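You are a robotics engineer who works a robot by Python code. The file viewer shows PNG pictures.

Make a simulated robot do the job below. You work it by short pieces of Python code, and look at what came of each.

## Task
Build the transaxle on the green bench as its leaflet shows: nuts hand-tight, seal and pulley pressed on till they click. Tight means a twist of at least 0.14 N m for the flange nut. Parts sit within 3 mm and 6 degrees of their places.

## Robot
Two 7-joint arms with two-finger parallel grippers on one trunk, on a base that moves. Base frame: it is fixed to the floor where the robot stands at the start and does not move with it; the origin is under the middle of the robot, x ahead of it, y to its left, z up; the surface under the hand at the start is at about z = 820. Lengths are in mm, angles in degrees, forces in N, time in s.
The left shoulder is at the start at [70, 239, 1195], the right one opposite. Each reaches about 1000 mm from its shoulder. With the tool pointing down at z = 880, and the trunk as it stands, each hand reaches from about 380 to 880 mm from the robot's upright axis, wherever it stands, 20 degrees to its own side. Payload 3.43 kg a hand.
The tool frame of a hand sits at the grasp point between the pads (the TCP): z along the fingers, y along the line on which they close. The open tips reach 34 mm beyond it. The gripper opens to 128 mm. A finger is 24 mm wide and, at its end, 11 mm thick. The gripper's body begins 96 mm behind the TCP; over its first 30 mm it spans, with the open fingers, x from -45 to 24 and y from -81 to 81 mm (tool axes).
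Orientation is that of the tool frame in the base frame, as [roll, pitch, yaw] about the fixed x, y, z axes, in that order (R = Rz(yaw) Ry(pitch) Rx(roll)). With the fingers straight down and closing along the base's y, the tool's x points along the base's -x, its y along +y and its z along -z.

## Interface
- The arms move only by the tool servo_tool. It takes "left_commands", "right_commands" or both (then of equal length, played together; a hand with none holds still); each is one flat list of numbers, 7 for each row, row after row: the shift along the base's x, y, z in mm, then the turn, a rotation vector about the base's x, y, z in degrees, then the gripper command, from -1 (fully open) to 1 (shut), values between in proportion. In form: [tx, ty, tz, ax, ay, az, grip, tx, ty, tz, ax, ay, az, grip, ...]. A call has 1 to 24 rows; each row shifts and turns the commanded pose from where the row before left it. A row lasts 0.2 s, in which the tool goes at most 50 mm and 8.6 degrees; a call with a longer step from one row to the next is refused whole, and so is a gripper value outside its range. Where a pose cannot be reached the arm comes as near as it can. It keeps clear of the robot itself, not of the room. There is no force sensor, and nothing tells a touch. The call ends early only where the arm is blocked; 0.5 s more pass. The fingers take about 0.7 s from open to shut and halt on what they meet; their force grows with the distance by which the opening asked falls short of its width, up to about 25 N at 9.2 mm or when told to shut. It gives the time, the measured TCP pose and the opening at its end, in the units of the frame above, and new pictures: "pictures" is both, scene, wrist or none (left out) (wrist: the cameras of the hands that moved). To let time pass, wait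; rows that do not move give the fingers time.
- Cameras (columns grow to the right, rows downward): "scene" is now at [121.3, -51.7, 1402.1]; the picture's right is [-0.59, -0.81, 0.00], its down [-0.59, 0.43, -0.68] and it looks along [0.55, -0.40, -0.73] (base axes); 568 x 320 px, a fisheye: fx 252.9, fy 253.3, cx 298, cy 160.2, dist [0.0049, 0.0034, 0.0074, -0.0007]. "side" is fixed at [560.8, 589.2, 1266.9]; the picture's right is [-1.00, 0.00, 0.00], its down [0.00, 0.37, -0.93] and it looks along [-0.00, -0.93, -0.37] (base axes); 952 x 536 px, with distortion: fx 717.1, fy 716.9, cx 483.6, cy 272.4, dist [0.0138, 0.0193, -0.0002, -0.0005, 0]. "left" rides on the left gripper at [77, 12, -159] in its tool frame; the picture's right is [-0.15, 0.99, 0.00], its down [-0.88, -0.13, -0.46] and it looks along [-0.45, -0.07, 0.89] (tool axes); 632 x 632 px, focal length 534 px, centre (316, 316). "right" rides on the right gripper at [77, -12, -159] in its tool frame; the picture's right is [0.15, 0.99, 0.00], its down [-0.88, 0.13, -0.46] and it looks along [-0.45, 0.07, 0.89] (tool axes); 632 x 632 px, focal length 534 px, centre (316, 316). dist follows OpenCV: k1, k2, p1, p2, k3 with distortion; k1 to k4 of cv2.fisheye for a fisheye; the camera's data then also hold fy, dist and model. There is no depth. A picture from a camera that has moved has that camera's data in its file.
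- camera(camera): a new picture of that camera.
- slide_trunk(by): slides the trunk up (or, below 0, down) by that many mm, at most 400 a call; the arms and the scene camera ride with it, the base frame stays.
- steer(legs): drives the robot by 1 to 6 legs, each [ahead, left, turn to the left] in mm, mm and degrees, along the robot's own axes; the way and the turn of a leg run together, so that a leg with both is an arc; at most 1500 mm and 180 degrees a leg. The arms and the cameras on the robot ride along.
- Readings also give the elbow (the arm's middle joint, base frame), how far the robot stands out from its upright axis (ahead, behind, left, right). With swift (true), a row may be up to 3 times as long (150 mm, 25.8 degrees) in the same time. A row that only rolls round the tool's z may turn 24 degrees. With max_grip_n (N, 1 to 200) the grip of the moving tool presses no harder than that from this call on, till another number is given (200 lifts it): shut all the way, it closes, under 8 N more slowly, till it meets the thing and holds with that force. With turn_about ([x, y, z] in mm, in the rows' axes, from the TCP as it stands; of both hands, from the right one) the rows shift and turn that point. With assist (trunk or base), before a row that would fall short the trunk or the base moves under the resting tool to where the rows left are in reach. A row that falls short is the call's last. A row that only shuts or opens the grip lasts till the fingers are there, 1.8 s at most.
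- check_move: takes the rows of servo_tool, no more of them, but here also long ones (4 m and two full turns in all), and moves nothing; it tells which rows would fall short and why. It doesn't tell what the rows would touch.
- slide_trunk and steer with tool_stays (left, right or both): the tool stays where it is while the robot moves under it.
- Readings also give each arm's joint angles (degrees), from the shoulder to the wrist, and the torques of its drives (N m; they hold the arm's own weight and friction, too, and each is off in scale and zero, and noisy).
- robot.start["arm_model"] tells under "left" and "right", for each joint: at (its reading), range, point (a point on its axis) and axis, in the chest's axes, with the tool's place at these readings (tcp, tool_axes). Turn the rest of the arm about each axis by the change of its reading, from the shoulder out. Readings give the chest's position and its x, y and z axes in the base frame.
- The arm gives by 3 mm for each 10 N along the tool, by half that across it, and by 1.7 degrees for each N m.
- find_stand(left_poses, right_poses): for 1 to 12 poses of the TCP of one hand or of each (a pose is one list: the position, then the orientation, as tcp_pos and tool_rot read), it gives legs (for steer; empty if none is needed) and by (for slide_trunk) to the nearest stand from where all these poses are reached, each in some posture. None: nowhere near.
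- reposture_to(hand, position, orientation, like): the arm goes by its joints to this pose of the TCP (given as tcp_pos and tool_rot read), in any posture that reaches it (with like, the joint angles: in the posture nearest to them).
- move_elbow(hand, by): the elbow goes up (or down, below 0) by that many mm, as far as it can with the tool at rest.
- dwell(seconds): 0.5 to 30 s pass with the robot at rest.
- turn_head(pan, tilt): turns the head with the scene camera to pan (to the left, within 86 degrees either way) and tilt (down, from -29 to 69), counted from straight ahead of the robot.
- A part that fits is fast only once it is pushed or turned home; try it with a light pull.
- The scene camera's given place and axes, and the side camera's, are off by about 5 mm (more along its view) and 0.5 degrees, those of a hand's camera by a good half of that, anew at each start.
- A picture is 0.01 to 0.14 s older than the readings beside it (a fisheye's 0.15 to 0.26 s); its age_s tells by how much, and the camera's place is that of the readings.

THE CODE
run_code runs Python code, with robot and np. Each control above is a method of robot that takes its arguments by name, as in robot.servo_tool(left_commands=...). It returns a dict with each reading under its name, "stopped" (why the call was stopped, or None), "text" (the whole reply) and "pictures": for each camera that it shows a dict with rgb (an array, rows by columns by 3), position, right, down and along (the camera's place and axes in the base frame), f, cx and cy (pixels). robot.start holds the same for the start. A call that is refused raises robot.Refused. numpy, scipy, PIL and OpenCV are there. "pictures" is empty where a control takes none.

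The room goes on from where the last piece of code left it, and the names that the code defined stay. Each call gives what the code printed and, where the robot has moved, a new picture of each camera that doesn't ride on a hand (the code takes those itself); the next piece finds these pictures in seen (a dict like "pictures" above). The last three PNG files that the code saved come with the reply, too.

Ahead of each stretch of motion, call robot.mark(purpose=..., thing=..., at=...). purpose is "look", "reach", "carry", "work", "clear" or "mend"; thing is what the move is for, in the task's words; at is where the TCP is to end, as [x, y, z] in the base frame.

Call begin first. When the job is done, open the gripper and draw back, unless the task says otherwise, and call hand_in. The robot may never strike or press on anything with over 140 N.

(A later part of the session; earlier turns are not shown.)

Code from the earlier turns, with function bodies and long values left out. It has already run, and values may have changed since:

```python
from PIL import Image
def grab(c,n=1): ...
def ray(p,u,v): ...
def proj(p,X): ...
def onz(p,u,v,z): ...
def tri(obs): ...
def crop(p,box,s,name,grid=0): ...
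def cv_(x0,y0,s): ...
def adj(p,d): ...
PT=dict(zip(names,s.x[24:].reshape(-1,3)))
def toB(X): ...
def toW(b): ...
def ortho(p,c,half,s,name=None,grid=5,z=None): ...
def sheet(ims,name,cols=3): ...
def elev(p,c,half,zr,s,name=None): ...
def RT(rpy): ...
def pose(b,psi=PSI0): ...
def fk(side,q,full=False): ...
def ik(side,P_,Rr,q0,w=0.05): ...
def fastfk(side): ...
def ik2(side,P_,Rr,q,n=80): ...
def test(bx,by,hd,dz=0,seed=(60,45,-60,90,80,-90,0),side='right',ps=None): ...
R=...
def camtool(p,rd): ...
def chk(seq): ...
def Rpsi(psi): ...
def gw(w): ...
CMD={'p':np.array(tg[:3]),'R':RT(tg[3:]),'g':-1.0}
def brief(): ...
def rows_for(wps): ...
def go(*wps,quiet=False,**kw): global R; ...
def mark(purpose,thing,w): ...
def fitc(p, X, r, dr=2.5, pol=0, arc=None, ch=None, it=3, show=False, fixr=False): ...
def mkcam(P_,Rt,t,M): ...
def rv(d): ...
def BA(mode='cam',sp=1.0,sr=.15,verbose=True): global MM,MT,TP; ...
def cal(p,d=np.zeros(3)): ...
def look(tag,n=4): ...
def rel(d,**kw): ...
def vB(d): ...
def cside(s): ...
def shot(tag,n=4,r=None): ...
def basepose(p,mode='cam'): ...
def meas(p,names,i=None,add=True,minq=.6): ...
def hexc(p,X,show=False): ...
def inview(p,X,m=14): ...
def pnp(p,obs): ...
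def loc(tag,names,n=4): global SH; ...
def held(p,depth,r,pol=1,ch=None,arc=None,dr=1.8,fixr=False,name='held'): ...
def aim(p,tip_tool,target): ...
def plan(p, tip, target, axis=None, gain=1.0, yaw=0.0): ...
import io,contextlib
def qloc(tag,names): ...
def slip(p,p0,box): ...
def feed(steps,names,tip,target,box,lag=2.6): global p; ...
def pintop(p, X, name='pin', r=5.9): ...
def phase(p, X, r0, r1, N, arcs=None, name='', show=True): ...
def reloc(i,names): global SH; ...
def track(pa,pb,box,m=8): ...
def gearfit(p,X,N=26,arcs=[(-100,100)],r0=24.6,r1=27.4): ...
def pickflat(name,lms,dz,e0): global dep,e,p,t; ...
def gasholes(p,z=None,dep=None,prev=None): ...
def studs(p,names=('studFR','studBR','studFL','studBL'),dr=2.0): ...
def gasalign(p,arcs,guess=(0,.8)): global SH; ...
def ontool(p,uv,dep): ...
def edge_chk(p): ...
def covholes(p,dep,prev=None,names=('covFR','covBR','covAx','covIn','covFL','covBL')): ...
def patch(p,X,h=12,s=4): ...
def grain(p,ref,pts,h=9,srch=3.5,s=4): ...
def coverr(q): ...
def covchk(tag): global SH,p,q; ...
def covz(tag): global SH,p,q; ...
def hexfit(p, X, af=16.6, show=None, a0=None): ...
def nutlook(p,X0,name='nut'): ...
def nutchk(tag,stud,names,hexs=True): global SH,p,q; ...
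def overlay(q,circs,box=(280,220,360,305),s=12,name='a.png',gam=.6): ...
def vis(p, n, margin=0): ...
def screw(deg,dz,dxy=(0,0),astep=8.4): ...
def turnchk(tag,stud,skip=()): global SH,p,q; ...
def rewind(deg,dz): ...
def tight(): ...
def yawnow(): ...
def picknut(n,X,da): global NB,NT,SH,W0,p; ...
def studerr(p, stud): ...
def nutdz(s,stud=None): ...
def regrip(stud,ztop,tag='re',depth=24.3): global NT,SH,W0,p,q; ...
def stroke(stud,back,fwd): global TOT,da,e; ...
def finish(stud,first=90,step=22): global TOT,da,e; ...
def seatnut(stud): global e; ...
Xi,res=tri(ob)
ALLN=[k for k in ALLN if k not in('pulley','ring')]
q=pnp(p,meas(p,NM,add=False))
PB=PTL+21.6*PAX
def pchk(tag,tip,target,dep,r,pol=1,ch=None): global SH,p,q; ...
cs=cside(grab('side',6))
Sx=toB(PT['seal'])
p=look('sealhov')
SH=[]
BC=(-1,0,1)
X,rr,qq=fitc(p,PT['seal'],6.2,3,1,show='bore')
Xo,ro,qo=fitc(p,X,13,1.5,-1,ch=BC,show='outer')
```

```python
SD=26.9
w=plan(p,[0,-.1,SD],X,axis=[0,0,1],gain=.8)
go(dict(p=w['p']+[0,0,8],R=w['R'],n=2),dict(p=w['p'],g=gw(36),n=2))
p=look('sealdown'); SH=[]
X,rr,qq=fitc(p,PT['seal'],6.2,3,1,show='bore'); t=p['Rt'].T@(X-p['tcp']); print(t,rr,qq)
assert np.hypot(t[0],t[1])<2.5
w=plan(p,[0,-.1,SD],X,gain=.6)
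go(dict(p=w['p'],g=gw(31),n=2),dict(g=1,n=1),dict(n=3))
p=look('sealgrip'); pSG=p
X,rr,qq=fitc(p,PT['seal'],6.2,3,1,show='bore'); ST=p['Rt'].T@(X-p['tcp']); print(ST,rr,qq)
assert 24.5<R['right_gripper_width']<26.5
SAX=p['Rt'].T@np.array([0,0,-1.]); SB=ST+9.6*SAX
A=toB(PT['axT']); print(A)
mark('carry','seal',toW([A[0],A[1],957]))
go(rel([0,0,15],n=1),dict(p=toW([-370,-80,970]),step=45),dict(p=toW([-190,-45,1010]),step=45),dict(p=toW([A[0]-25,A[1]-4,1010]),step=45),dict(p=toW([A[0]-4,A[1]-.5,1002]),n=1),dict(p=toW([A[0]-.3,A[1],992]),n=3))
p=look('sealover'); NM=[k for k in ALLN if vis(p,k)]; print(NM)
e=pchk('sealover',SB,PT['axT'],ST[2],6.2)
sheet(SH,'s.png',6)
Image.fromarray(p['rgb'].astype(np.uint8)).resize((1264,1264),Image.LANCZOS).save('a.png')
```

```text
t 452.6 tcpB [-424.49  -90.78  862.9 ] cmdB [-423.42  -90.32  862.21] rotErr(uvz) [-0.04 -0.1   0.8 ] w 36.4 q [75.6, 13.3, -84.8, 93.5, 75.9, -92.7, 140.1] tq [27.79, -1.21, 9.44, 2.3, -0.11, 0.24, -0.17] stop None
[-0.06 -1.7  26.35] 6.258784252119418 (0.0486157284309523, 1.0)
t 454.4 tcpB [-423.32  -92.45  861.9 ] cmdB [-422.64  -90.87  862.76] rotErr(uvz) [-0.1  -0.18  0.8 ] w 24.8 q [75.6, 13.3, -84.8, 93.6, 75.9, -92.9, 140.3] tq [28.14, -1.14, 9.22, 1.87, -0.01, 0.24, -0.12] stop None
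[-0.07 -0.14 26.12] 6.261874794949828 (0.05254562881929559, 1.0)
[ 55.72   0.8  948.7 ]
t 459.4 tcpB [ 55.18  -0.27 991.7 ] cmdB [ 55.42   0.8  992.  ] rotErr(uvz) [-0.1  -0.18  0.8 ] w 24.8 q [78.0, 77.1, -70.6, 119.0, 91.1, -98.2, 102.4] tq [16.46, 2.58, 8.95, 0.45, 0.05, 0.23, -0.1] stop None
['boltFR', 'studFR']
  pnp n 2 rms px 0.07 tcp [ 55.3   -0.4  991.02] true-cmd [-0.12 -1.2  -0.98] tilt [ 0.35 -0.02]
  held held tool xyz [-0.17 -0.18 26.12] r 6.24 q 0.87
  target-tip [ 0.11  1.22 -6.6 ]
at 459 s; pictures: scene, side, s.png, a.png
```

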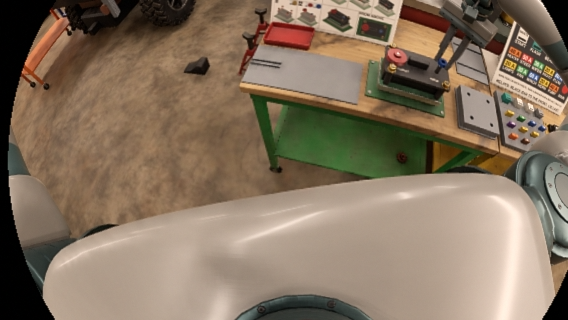

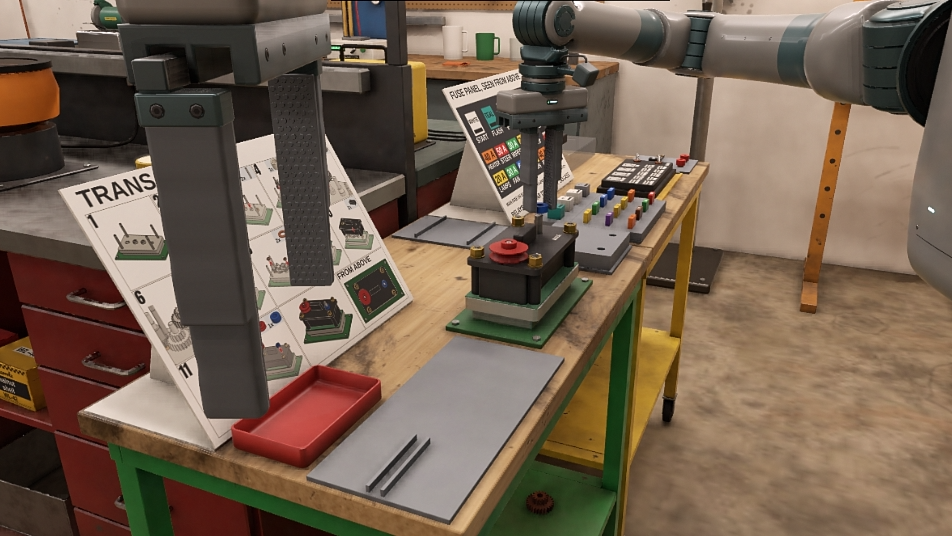

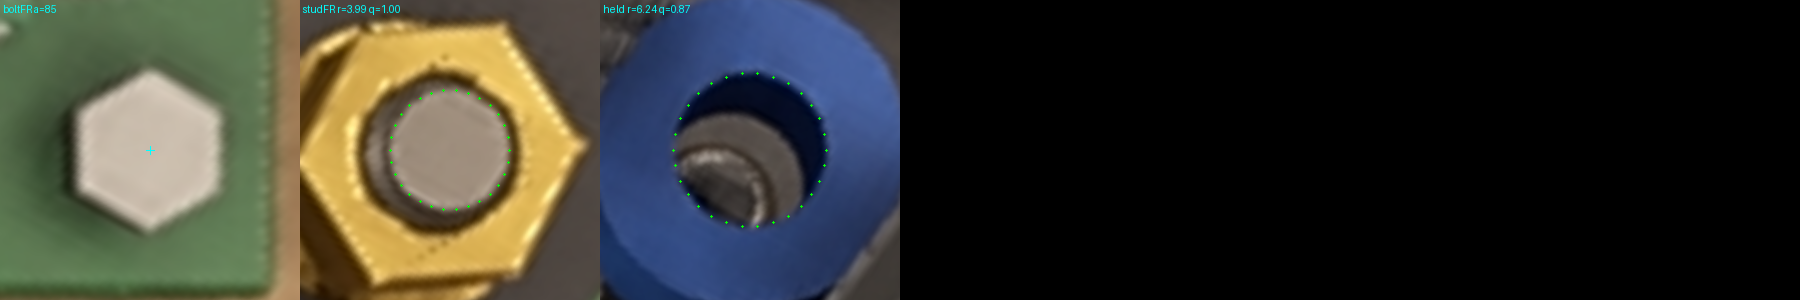

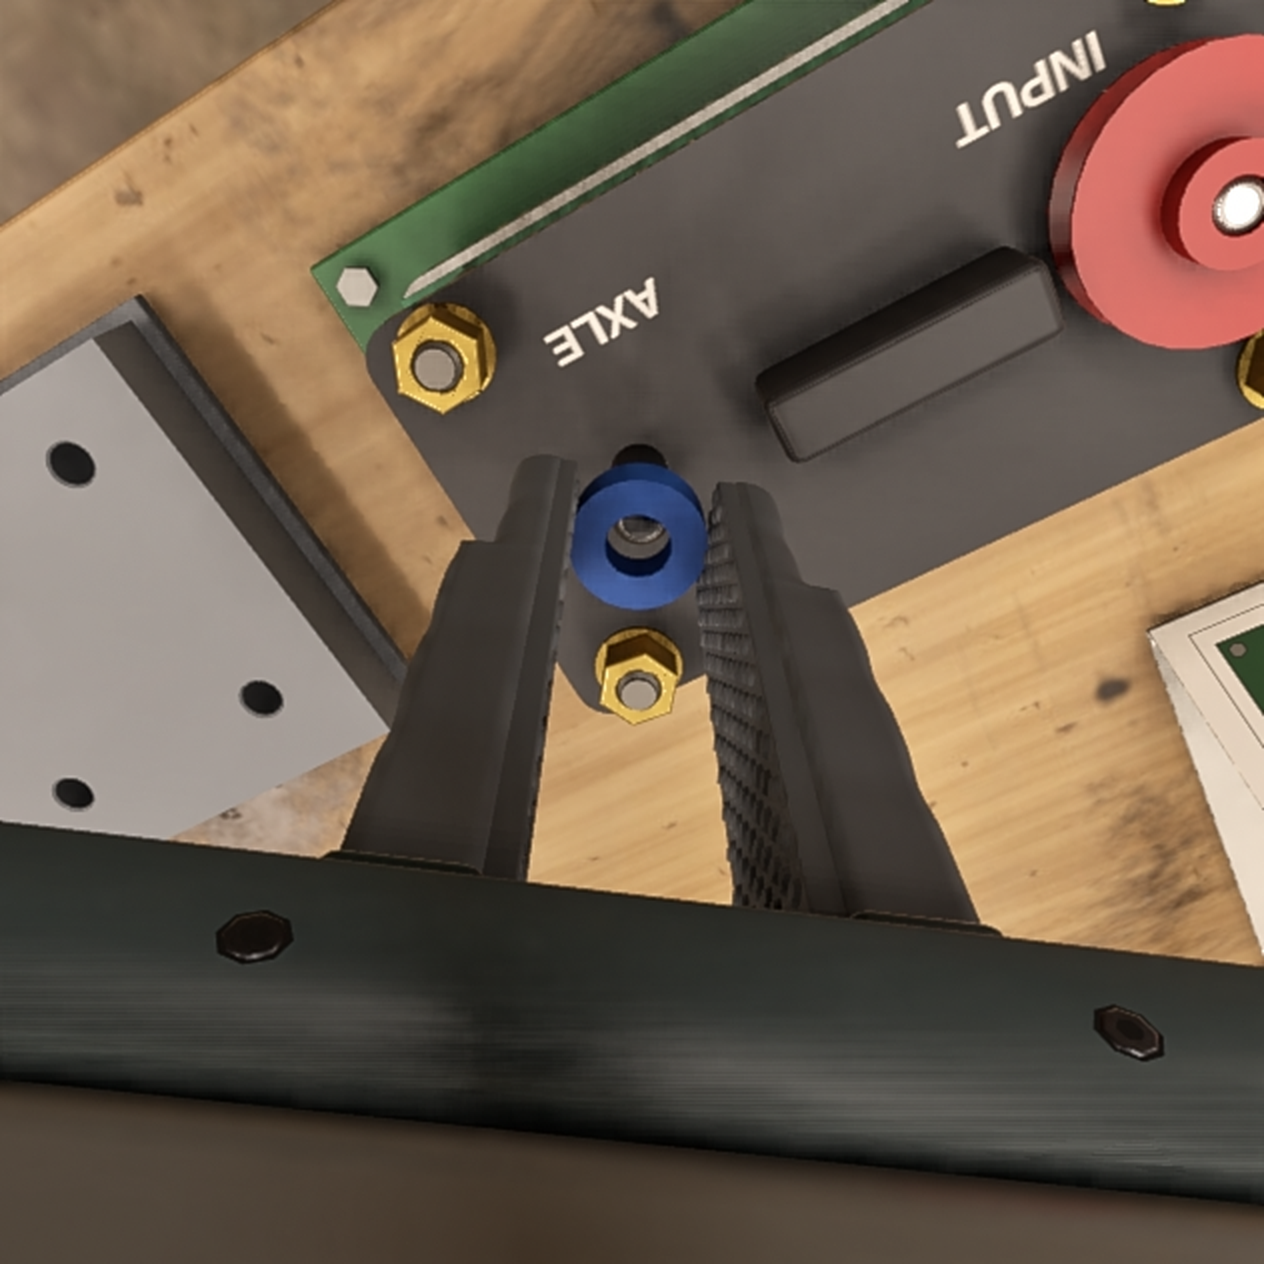

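```python
NM=['boltFR','studFR','studBR']; ST[:2]=[-.15,-.17]; SB=ST+9.6*SAX; AX_=PT['axT']
go(rel([0.05,0.65,-4.6],n=3)); e=pchk('sa',SB,AX_,ST[2],6.2)
overlay(q,[(AX_,4.6,'red'),(q['tcp']+q['Rt']@SB,6.2,'lime'),(q['tcp']+q['Rt']@ST,6.2,'white')],name='a.png')
if np.hypot(*e[:2])<1.0:
    go(rel([.45*e[0],.45*e[1],e[2]+.6],n=1),rel([.45*e[0],.45*e[1],e[2]-6],n=4)); e=pchk('sb',SB,AX_,ST[2],6.2)
    overlay(q,[(AX_,4.6,'red'),(q['tcp']+q['Rt']@ST,6.2,'white')],name='b.png')
```

```text
t 460.6 tcpB [ 54.36   0.35 988.3 ] cmdB [ 55.47   1.45 987.4 ] rotErr(uvz) [-0.18 -0.11  0.8 ] w 24.8 q [77.5, 77.1, -70.7, 118.7, 90.7, -97.7, 102.1] tq [15.5, 4.1, 8.69, -0.02, -0.02, 0.34, -0.23] stop None
  pnp n 3 rms px 0.14 tcp [ 55.65   1.08 987.53] true-cmd [ 0.18 -0.37  0.13] tilt [ 0.29 -0.06]
  held held tool xyz [-0.18 -0.17 26.12] r 6.23 q 0.83
  target-tip [-0.28 -0.27 -3.11]
t 462.0 tcpB [ 54.12   0.14 978.9 ] cmdB [ 55.34   1.33 978.29] rotErr(uvz) [-0.18 -0.11  0.8 ] w 24.8 q [76.6, 77.1, -71.1, 118.8, 90.0, -96.7, 102.0] tq [15.52, 4.35, 8.05, 0.55, -0.29, 0.3, -0.19] stop None
  pnp n 3 rms px 0.16 tcp [ 55.29   0.84 978.94] true-cmd [-0.05 -0.49  0.64] tilt [ 0.3  -0.07]
  held held tool xyz [-0.11 -0.18 26.12] r 6.25 q 0.87
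  target-tip [ 0.07 -0.03  5.48]
at 462 s; pictures: scene, side, a.png, b.png
```

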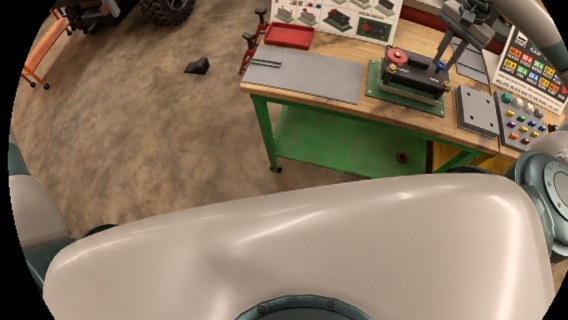

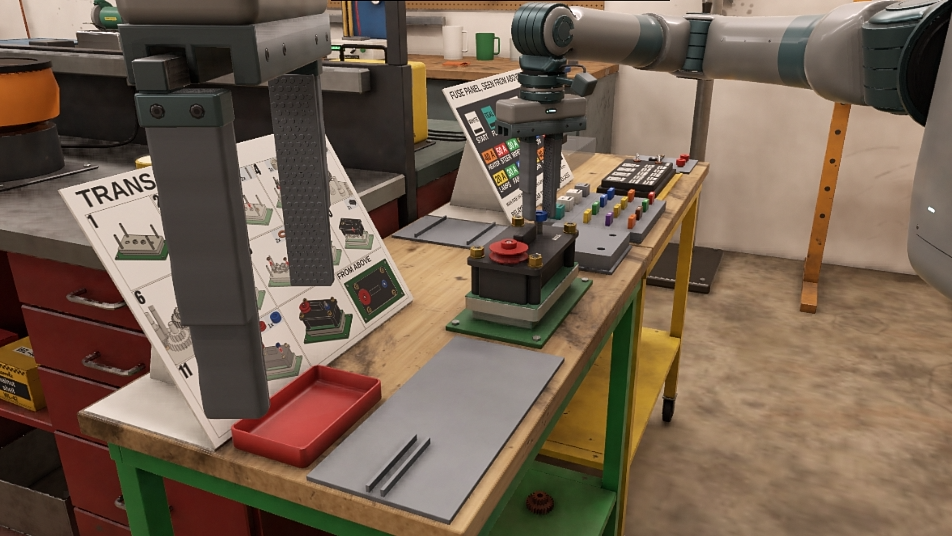

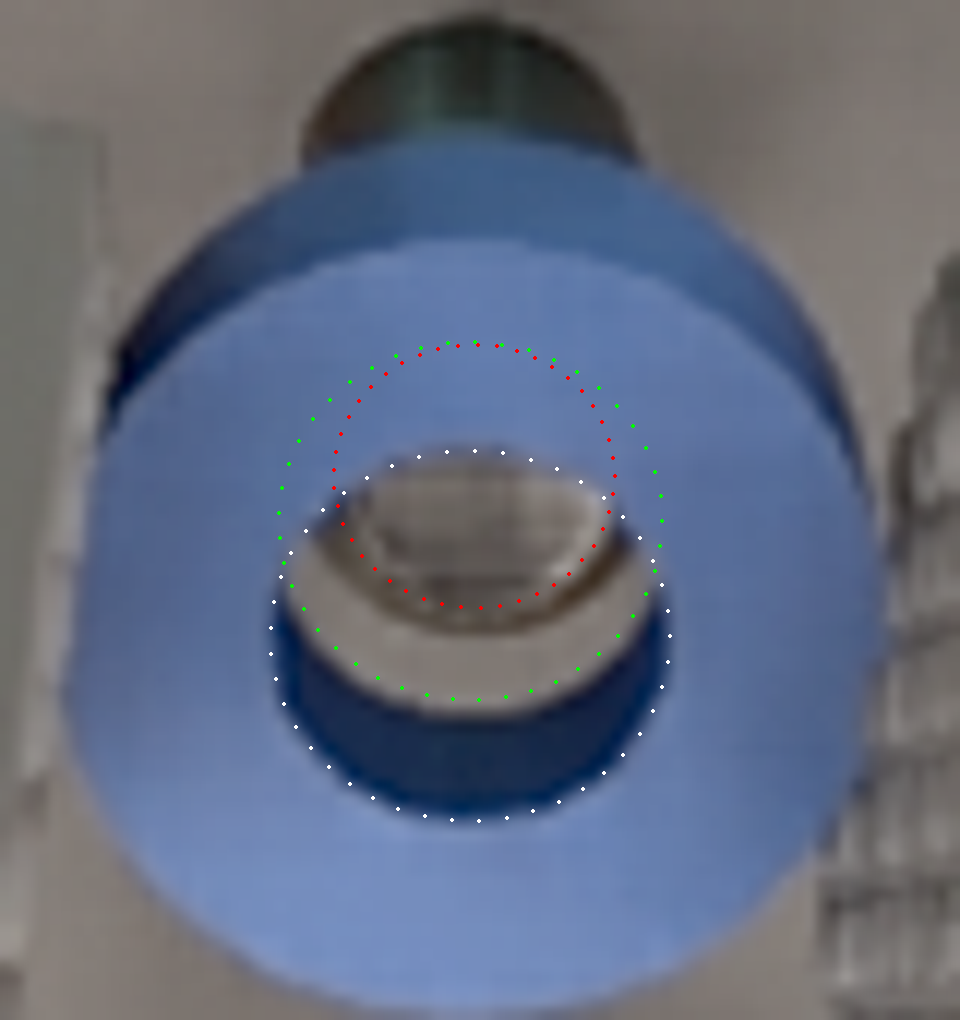

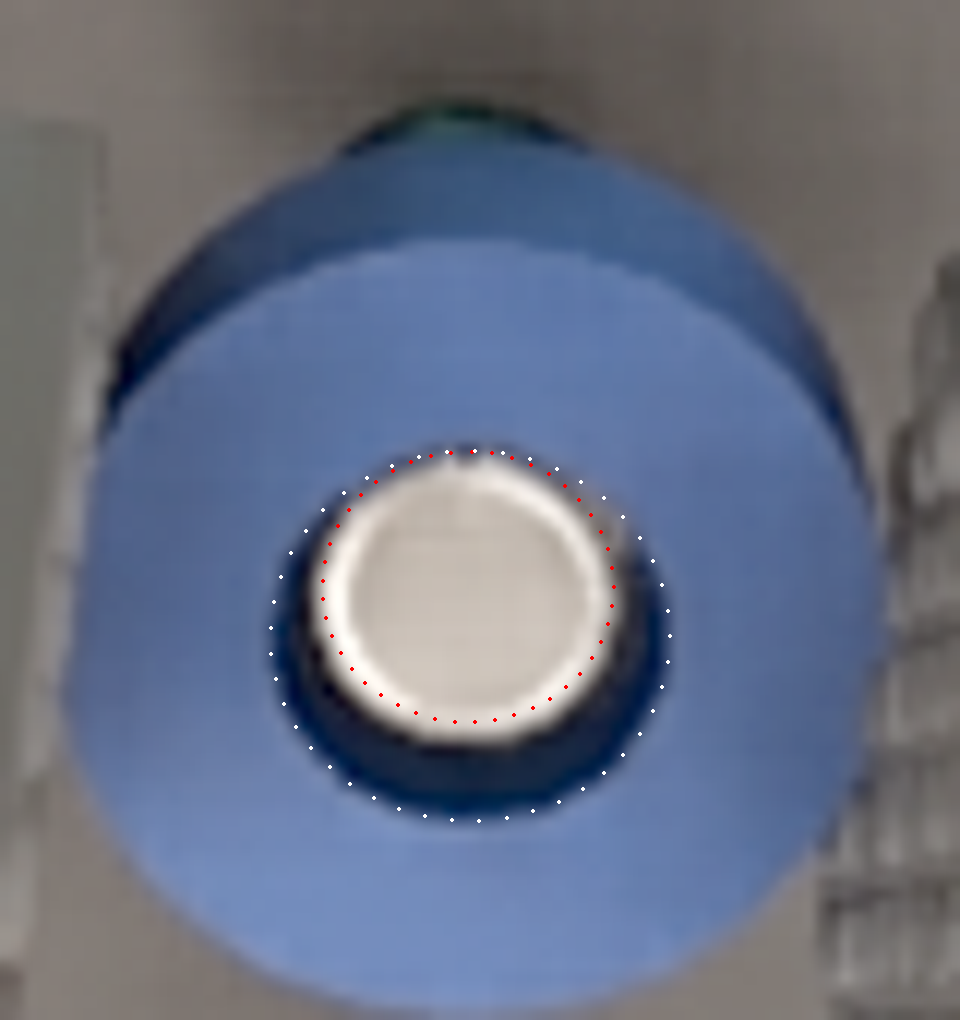

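```python
def sealchk(tag):
    global p,q,SH
    p=look(tag); SH=[]
    with contextlib.redirect_stdout(io.StringIO()): obs=meas(p,[k for k in NM if inview(p,PT[k])],add=False)
    q=pnp(p,obs); t=held(q,ST[2],13.0,-1,ch=BC,dr=1.2,arc=[(200,260),(20,80)],fixr=True)
    print('   top z',round((q['tcp']+q['Rt']@ST)[2],2),'lag',round(q['tcp'][2]-CMD['p'][2]-.5,2),'xy',vB(AX_-(q['tcp']+q['Rt']@ST))[:2]); return q['tcp'][2]-CMD['p'][2]-.5
mark('work','seal',toW([55.5,1,956]))
go(rel([0.1,0,-18],n=5)); lag=sealchk('sc')
for dz in (-4,-3.5,-3.5):
    if lag>5: break
    go(rel([0,0,dz],n=3)); lag=sealchk('sp')
crop(p,(240,190,400,350),6,'a.png',0)
cs=cside(grab('side',6)); elev(cs,AX_,35,(905,965),14,'c.png')
```

```text
t 463.4 tcpB [ 54.55  -0.33 962.  ] cmdB [ 55.44   1.33 960.29] rotErr(uvz) [-0.24 -0.19  0.8 ] w 24.8 q [74.6, 77.2, -71.9, 118.7, 88.5, -94.5, 101.7] tq [14.89, 4.59, 8.48, -2.03, -0.92, 0.25, -0.15] stop None
  pnp n 3 rms px 0.16 tcp [ 55.4    0.88 961.26] true-cmd [-0.05 -0.45  0.96] tilt [ 0.33 -0.15]
  held held tool xyz [-0.3   0.1  26.12] r 13.0 q 0.78
   top z 935.14 lag 0.46 xy [-0.05 -0.03]
t 464.1 tcpB [ 55.04   0.54 958.5 ] cmdB [ 55.44   1.33 956.29] rotErr(uvz) [-0.16 -0.25  0.8 ] w 24.8 q [74.3, 77.3, -72.0, 118.8, 88.1, -94.1, 101.8] tq [14.57, 5.16, 7.64, 0.08, -0.36, 0.14, -0.34] stop None
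  pnp n 3 rms px 0.24 tcp [ 55.46   0.78 958.03] true-cmd [ 0.02 -0.55  1.73] tilt [ 0.38 -0.07]
  held held tool xyz [-0.17 -0.23 26.12] r 13.0 q 0.65
   top z 931.91 lag 1.23 xy [-0.14  0.04]
t 464.9 tcpB [ 54.66  -0.83 956.4 ] cmdB [ 55.44   1.33 952.79] rotErr(uvz) [-0.1  -0.18  0.8 ] w 24.8 q [74.1, 77.3, -72.1, 118.8, 88.0, -93.9, 101.8] tq [12.65, 4.38, 6.12, -0.76, -0.82, 0.38, -0.17] stop None
  pnp n 3 rms px 0.2 tcp [ 55.21   0.07 957.06] true-cmd [-0.23 -1.26  4.26] tilt [0.31 0.  ]
  held held tool xyz [-0.18 -0.14 26.12] r 13.0 q 0.62
   top z 930.94 lag 3.76 xy [0.14 0.72]
t 465.8 tcpB [ 54.56  -0.87 956.3 ] cmdB [ 55.44   1.33 949.29] rotErr(uvz) [-0.16 -0.25  0.8 ] w 24.8 q [74.0, 77.1, -72.0, 118.6, 87.8, -94.1, 101.8] tq [8.98, 3.13, 2.93, -1.52, -0.72, 1.1, -0.18] stop None
  pnp n 3 rms px 0.19 tcp [ 55.19   0.15 957.03] true-cmd [-0.25 -1.18  7.74] tilt [ 0.41 -0.05]
  held held tool xyz [-0.14 -0.27 26.12] r 13.0 q 0.57
   top z 930.91 lag 7.24 xy [0.11 0.66]
at 466 s; pictures: scene, side, a.png, c.png
```

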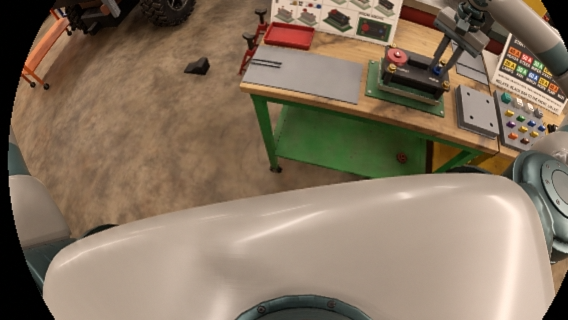

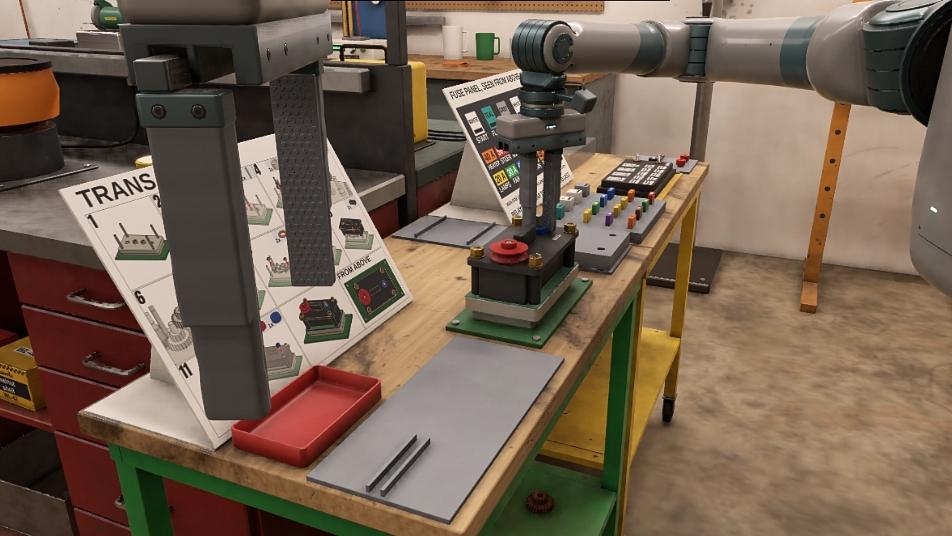

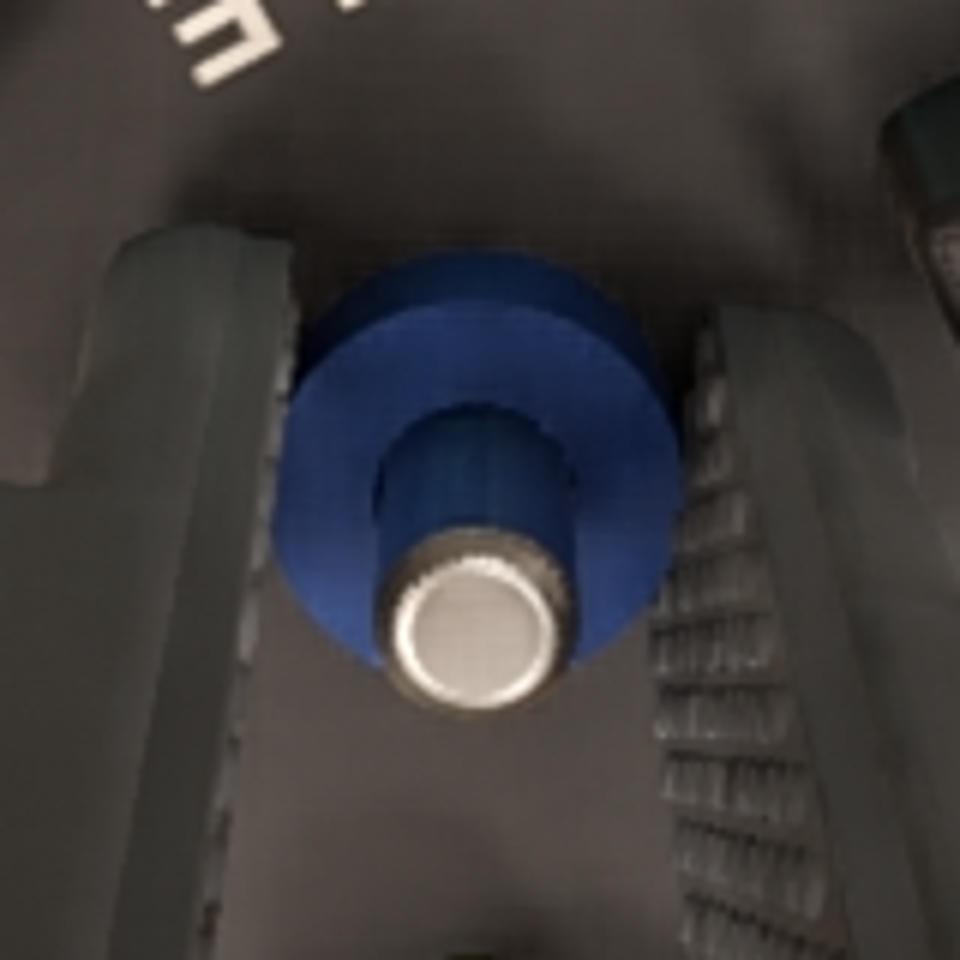

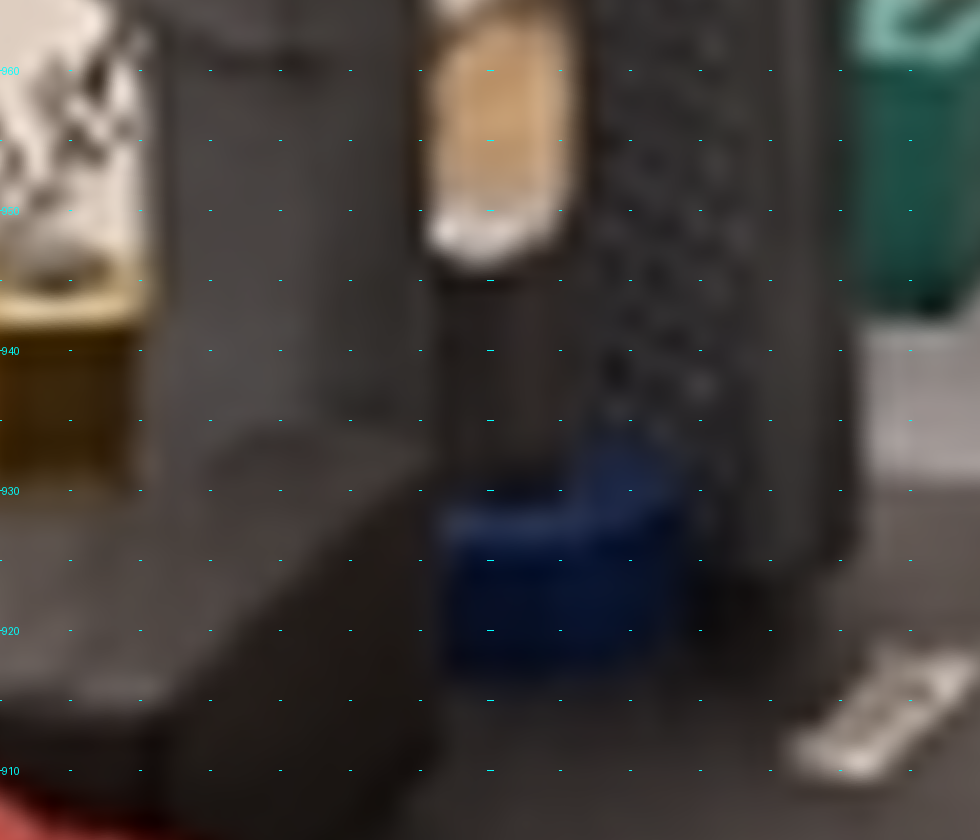

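```python
go(rel([0,-.3,7.2],n=3),rel([0,-.3,10.8],n=3)); lag=sealchk('spull')
crop(p,(240,190,400,350),6,'a.png',0)
cs=cside(grab('side',6)); elev(cs,AX_,35,(905,965),14,'c.png')
```

```text
t 467.2 tcpB [ 54.62  -0.73 956.3 ] cmdB [ 55.44   1.03 960.09] rotErr(uvz) [-0.3  -0.27  0.9 ] w 24.8 q [74.1, 77.2, -71.8, 118.9, 88.1, -94.2, 101.9] tq [18.69, 4.61, 10.94, -0.53, -0.62, 0.48, 0.04] stop None
  pnp n 3 rms px 0.25 tcp [ 55.2    0.23 956.95] true-cmd [-0.24 -0.79 -3.15] tilt [ 0.38 -0.19]
  held held tool xyz [-0.13 -0.16 26.12] r 13.0 q 0.68
   top z 930.83 lag -3.65 xy [0.12 0.64]
at 467 s; pictures: scene, side, a.png, c.png
```

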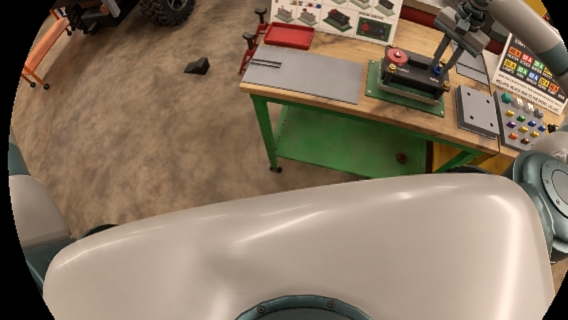

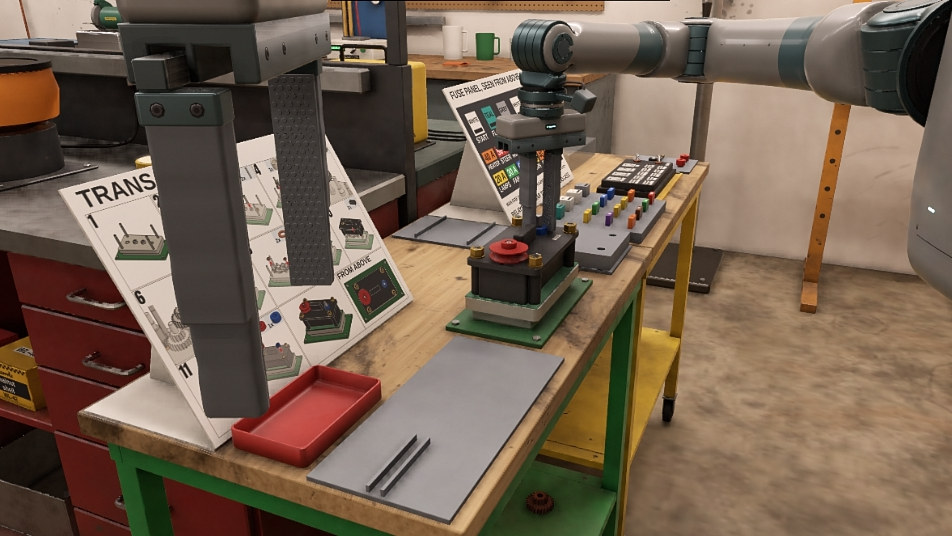

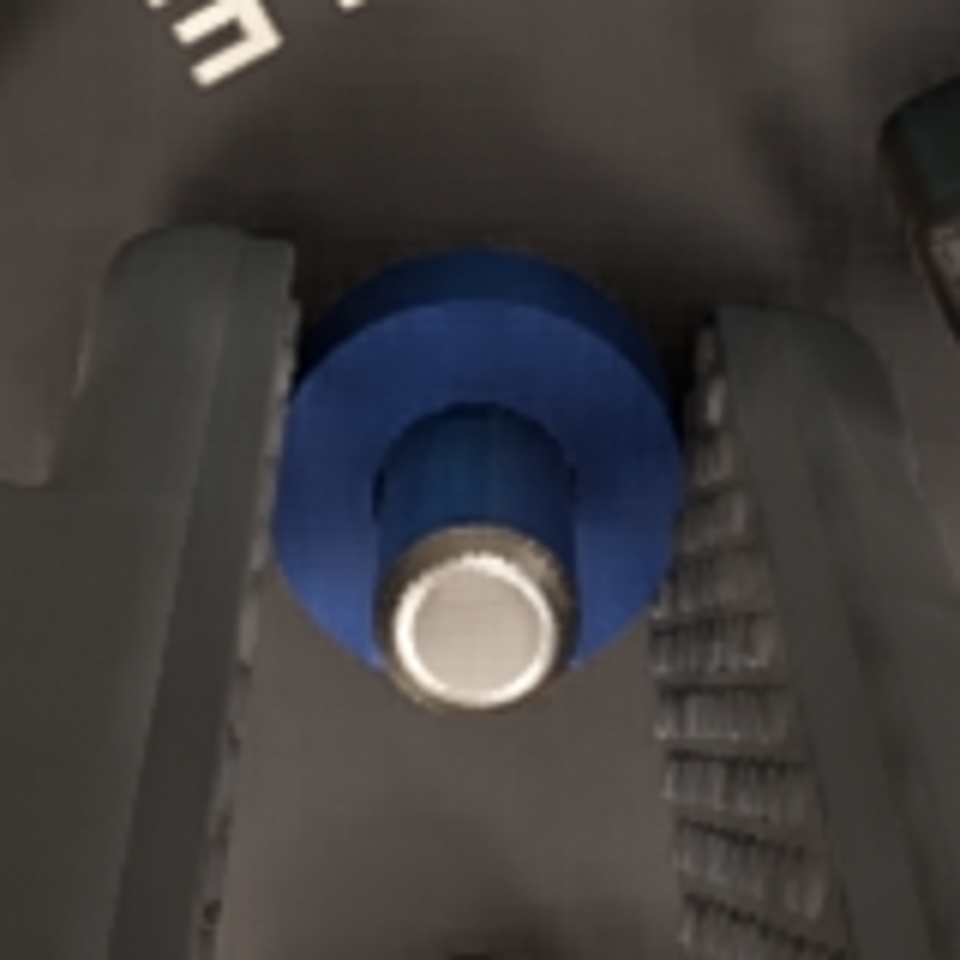

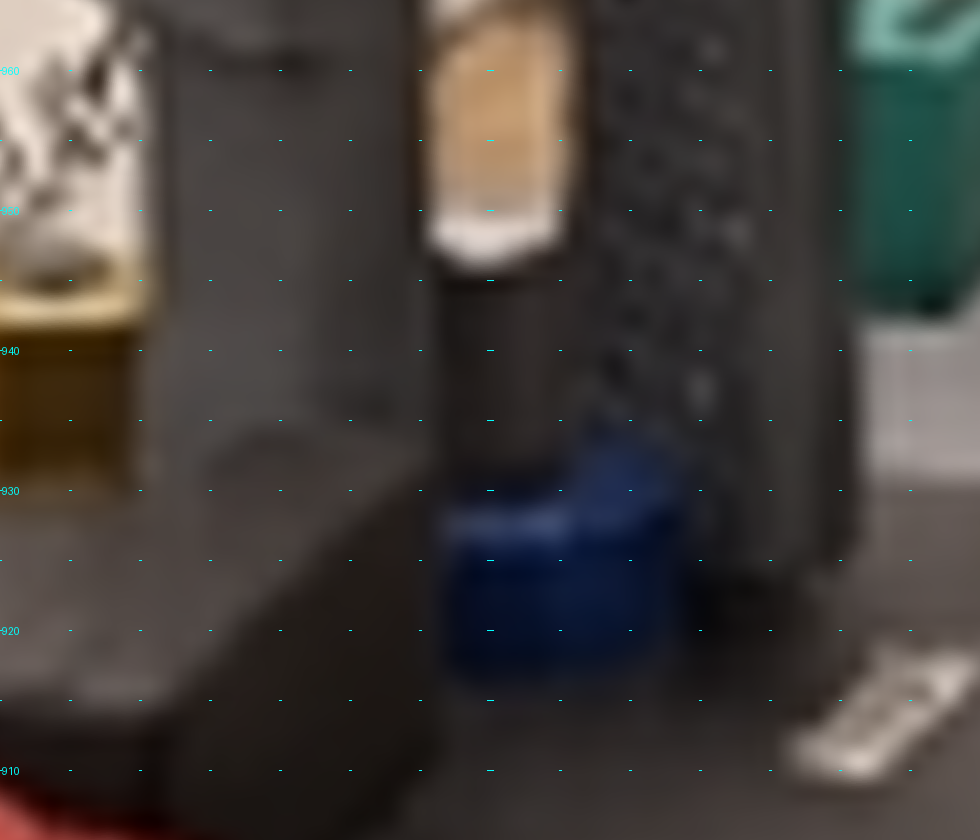

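```python
mark('clear','seal',toW([45,-5,1085]))
go(rel([0,0,-2],g=gw(33),n=1),rel([0,0,-1],n=1),rel([0,0,45],n=2),dict(p=toW([45,-5,1085]),g=-1,step=35),dict(n=2))
p=look('final'); SH=[]
NM=[k for k in ['studFL','studFR','studBL','studBR','boltFL','boltFR'] if inview(p,PT[k])]
q=pnp(p,meas(p,NM,add=False))
for n in ['studFL','studFR','studBL','studBR']:
    if inview(q,PT[n]):
        C,a,af=hexfit(q,PT[n]-[0,0,2.6]); print(n,'hex centre off',vB(C-PT[n])[:2],'angle',round(a,1))
X,rr,qq=fitc(q,toW([55.6,.5,930.8]),13,1.5,-1,ch=BC,show='seal'); print('seal',toB(X),rr,qq)
X,rr,qq=fitc(q,toW([-65.8,1.3,937.4]),26.5,1.5,-1,ch=(1,-1,0),show='pulley'); print('pulley',toB(X),rr,qq)
Image.fromarray(p['rgb'].astype(np.uint8)).resize((1264,1264),Image.LANCZOS).save('a.png')
cs=cside(grab('side',8)); crop(cs,(440,200,600,350),7,'c.png',0)
a=robot.start['pictures']['side']['rgb']; Image.fromarray(np.vstack([a,cs['rgb']]).astype(np.uint8)).save('b.png')
```

```text
t 469.0 tcpB [  46.94   -4.65 1085.2 ] cmdB [  45.   -5. 1085.] rotErr(uvz) [0.06 0.2  0.8 ] w 127.6 q [86.6, 74.1, -65.0, 117.0, 99.1, -109.4, 105.2] tq [16.67, -0.02, 8.43, -0.92, 0.06, 0.33, -0.12] stop None
   studFR [1.21 0.55] 4.03 1.0 
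   studBL [1.19 0.54] 3.94 0.98 
   studBR [1.18 0.34] 3.89 0.97 
   boltFR [1.56 0.39] 85.19 1.0 
  pnp n 4 rms px 0.18 tcp [  46.22   -4.16 1084.8 ] true-cmd [ 1.22  0.84 -0.2 ] tilt [-0.05  0.17]
studFR hex centre off [-0.01  0.37] angle 33.1
studBL hex centre off [ 0.01 -0.13] angle 30.9
studBR hex centre off [-0.13 -0.22] angle 22.5
seal [ 55.6    0.16 930.8 ] 13.179608665573152 (0.09526304195778135, 0.9555555555555556)
pulley [-65.98   1.37 937.4 ] 27.04268251387397 (0.057753198178804865, 0.8888888888888888)
at 469 s; pictures: scene, side, a.png, c.png, b.png
```

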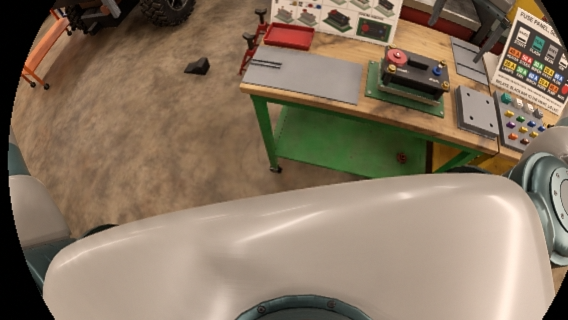

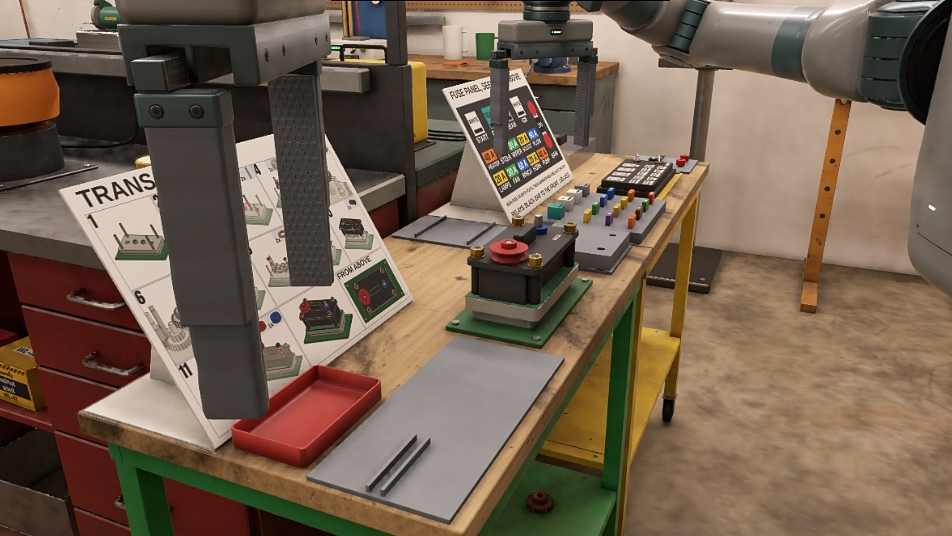

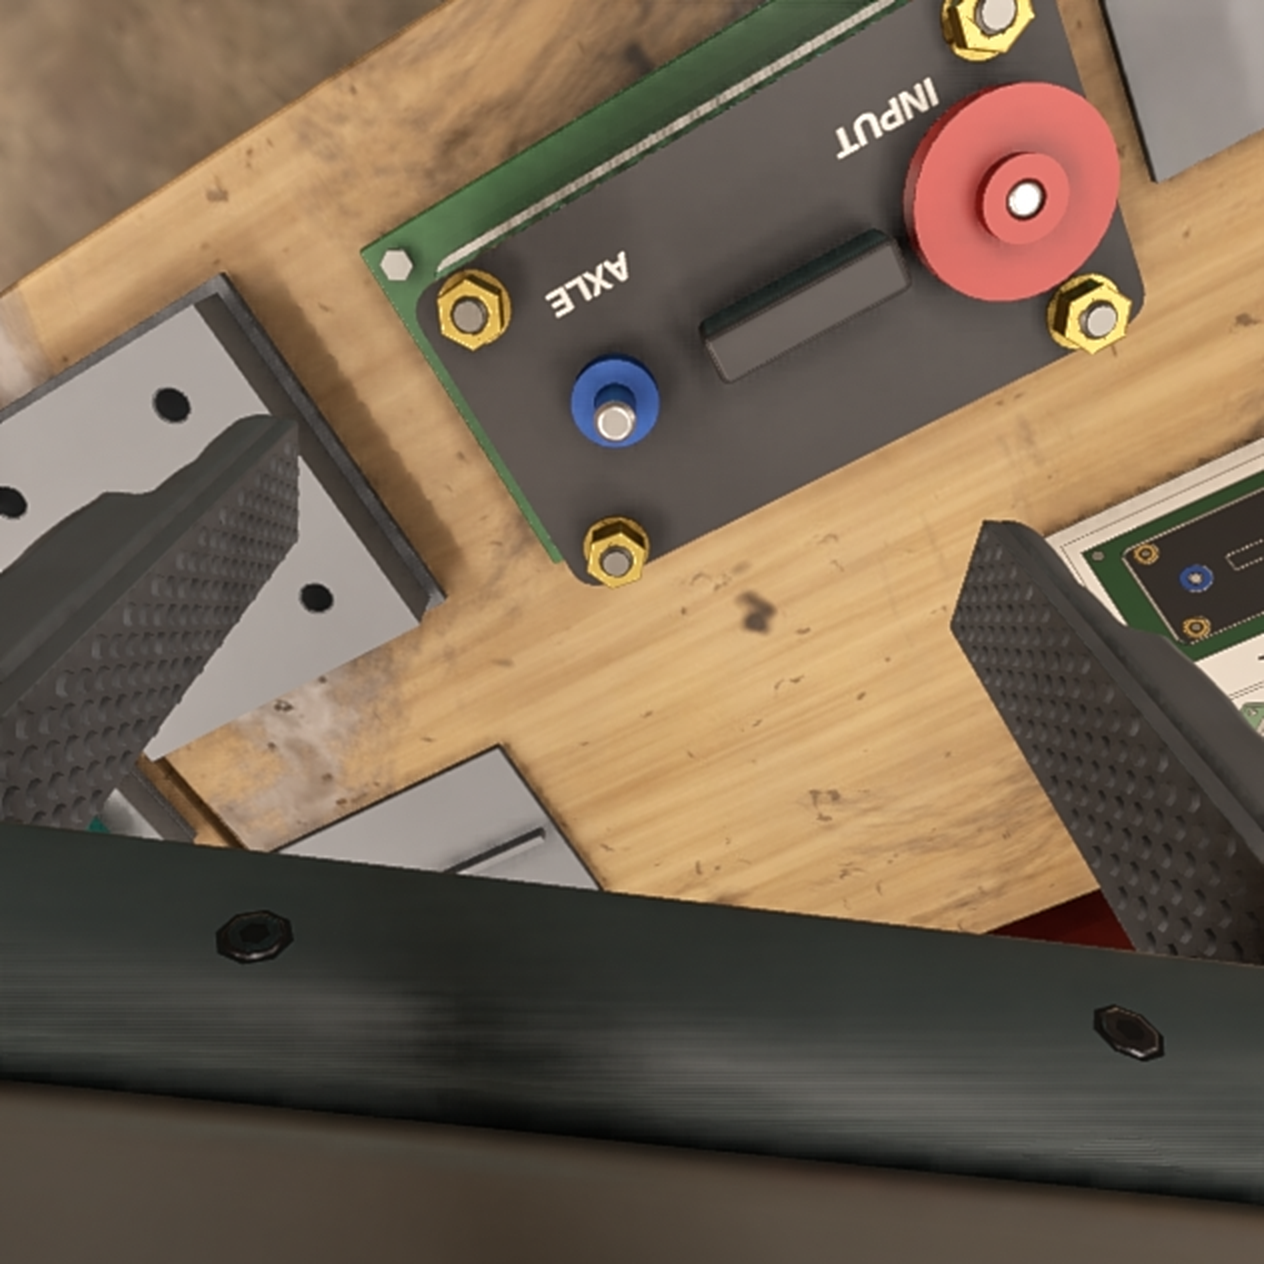

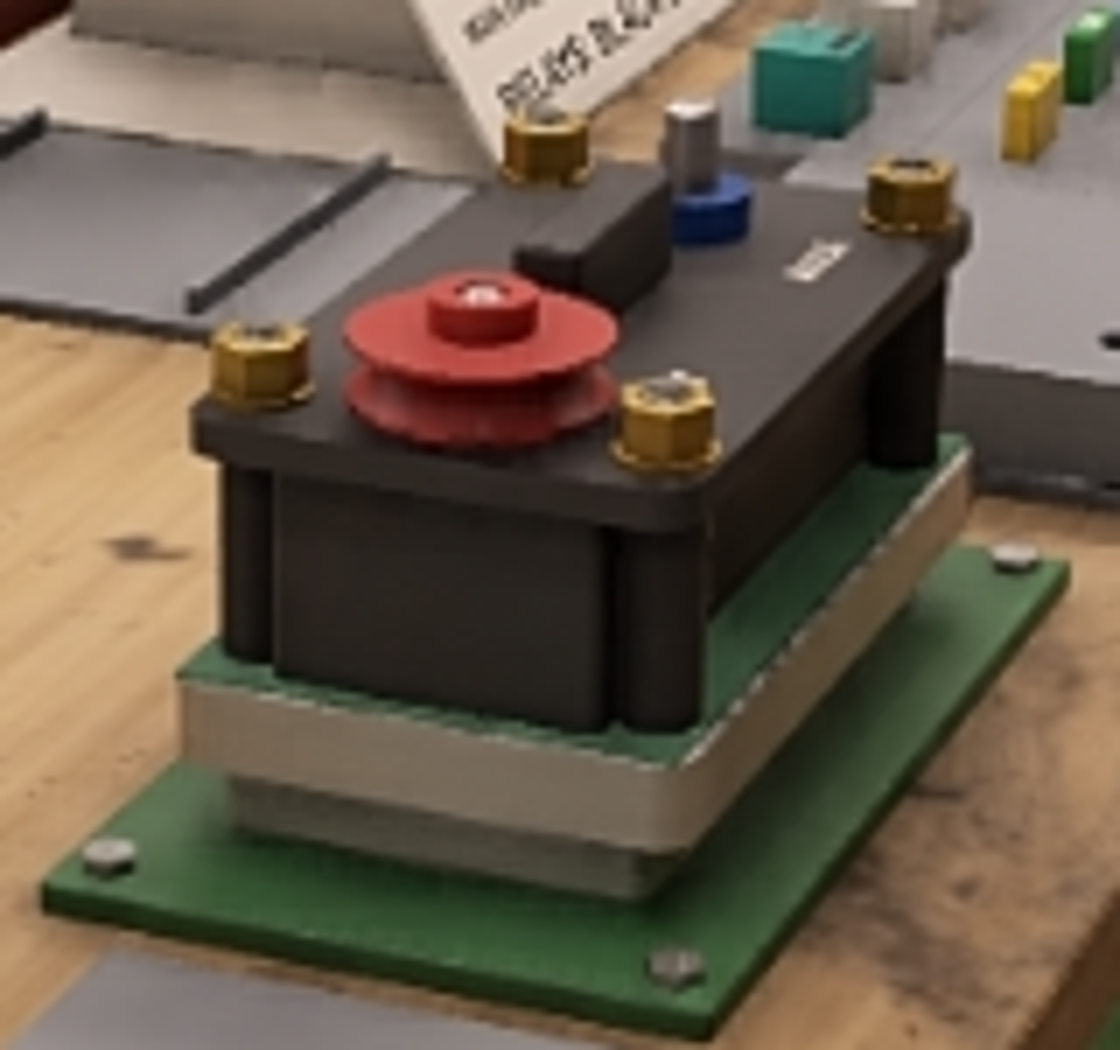

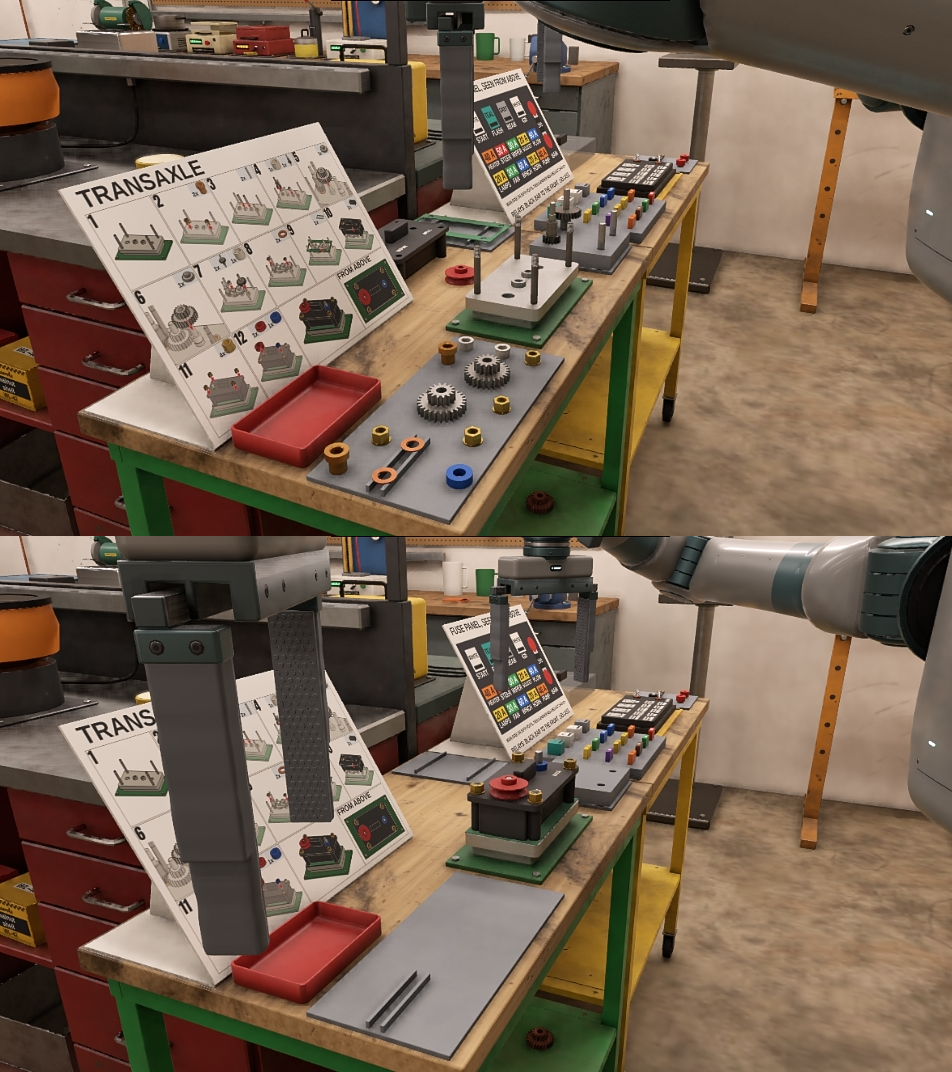

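Request:
hand_in()

```text
Handed in.
```

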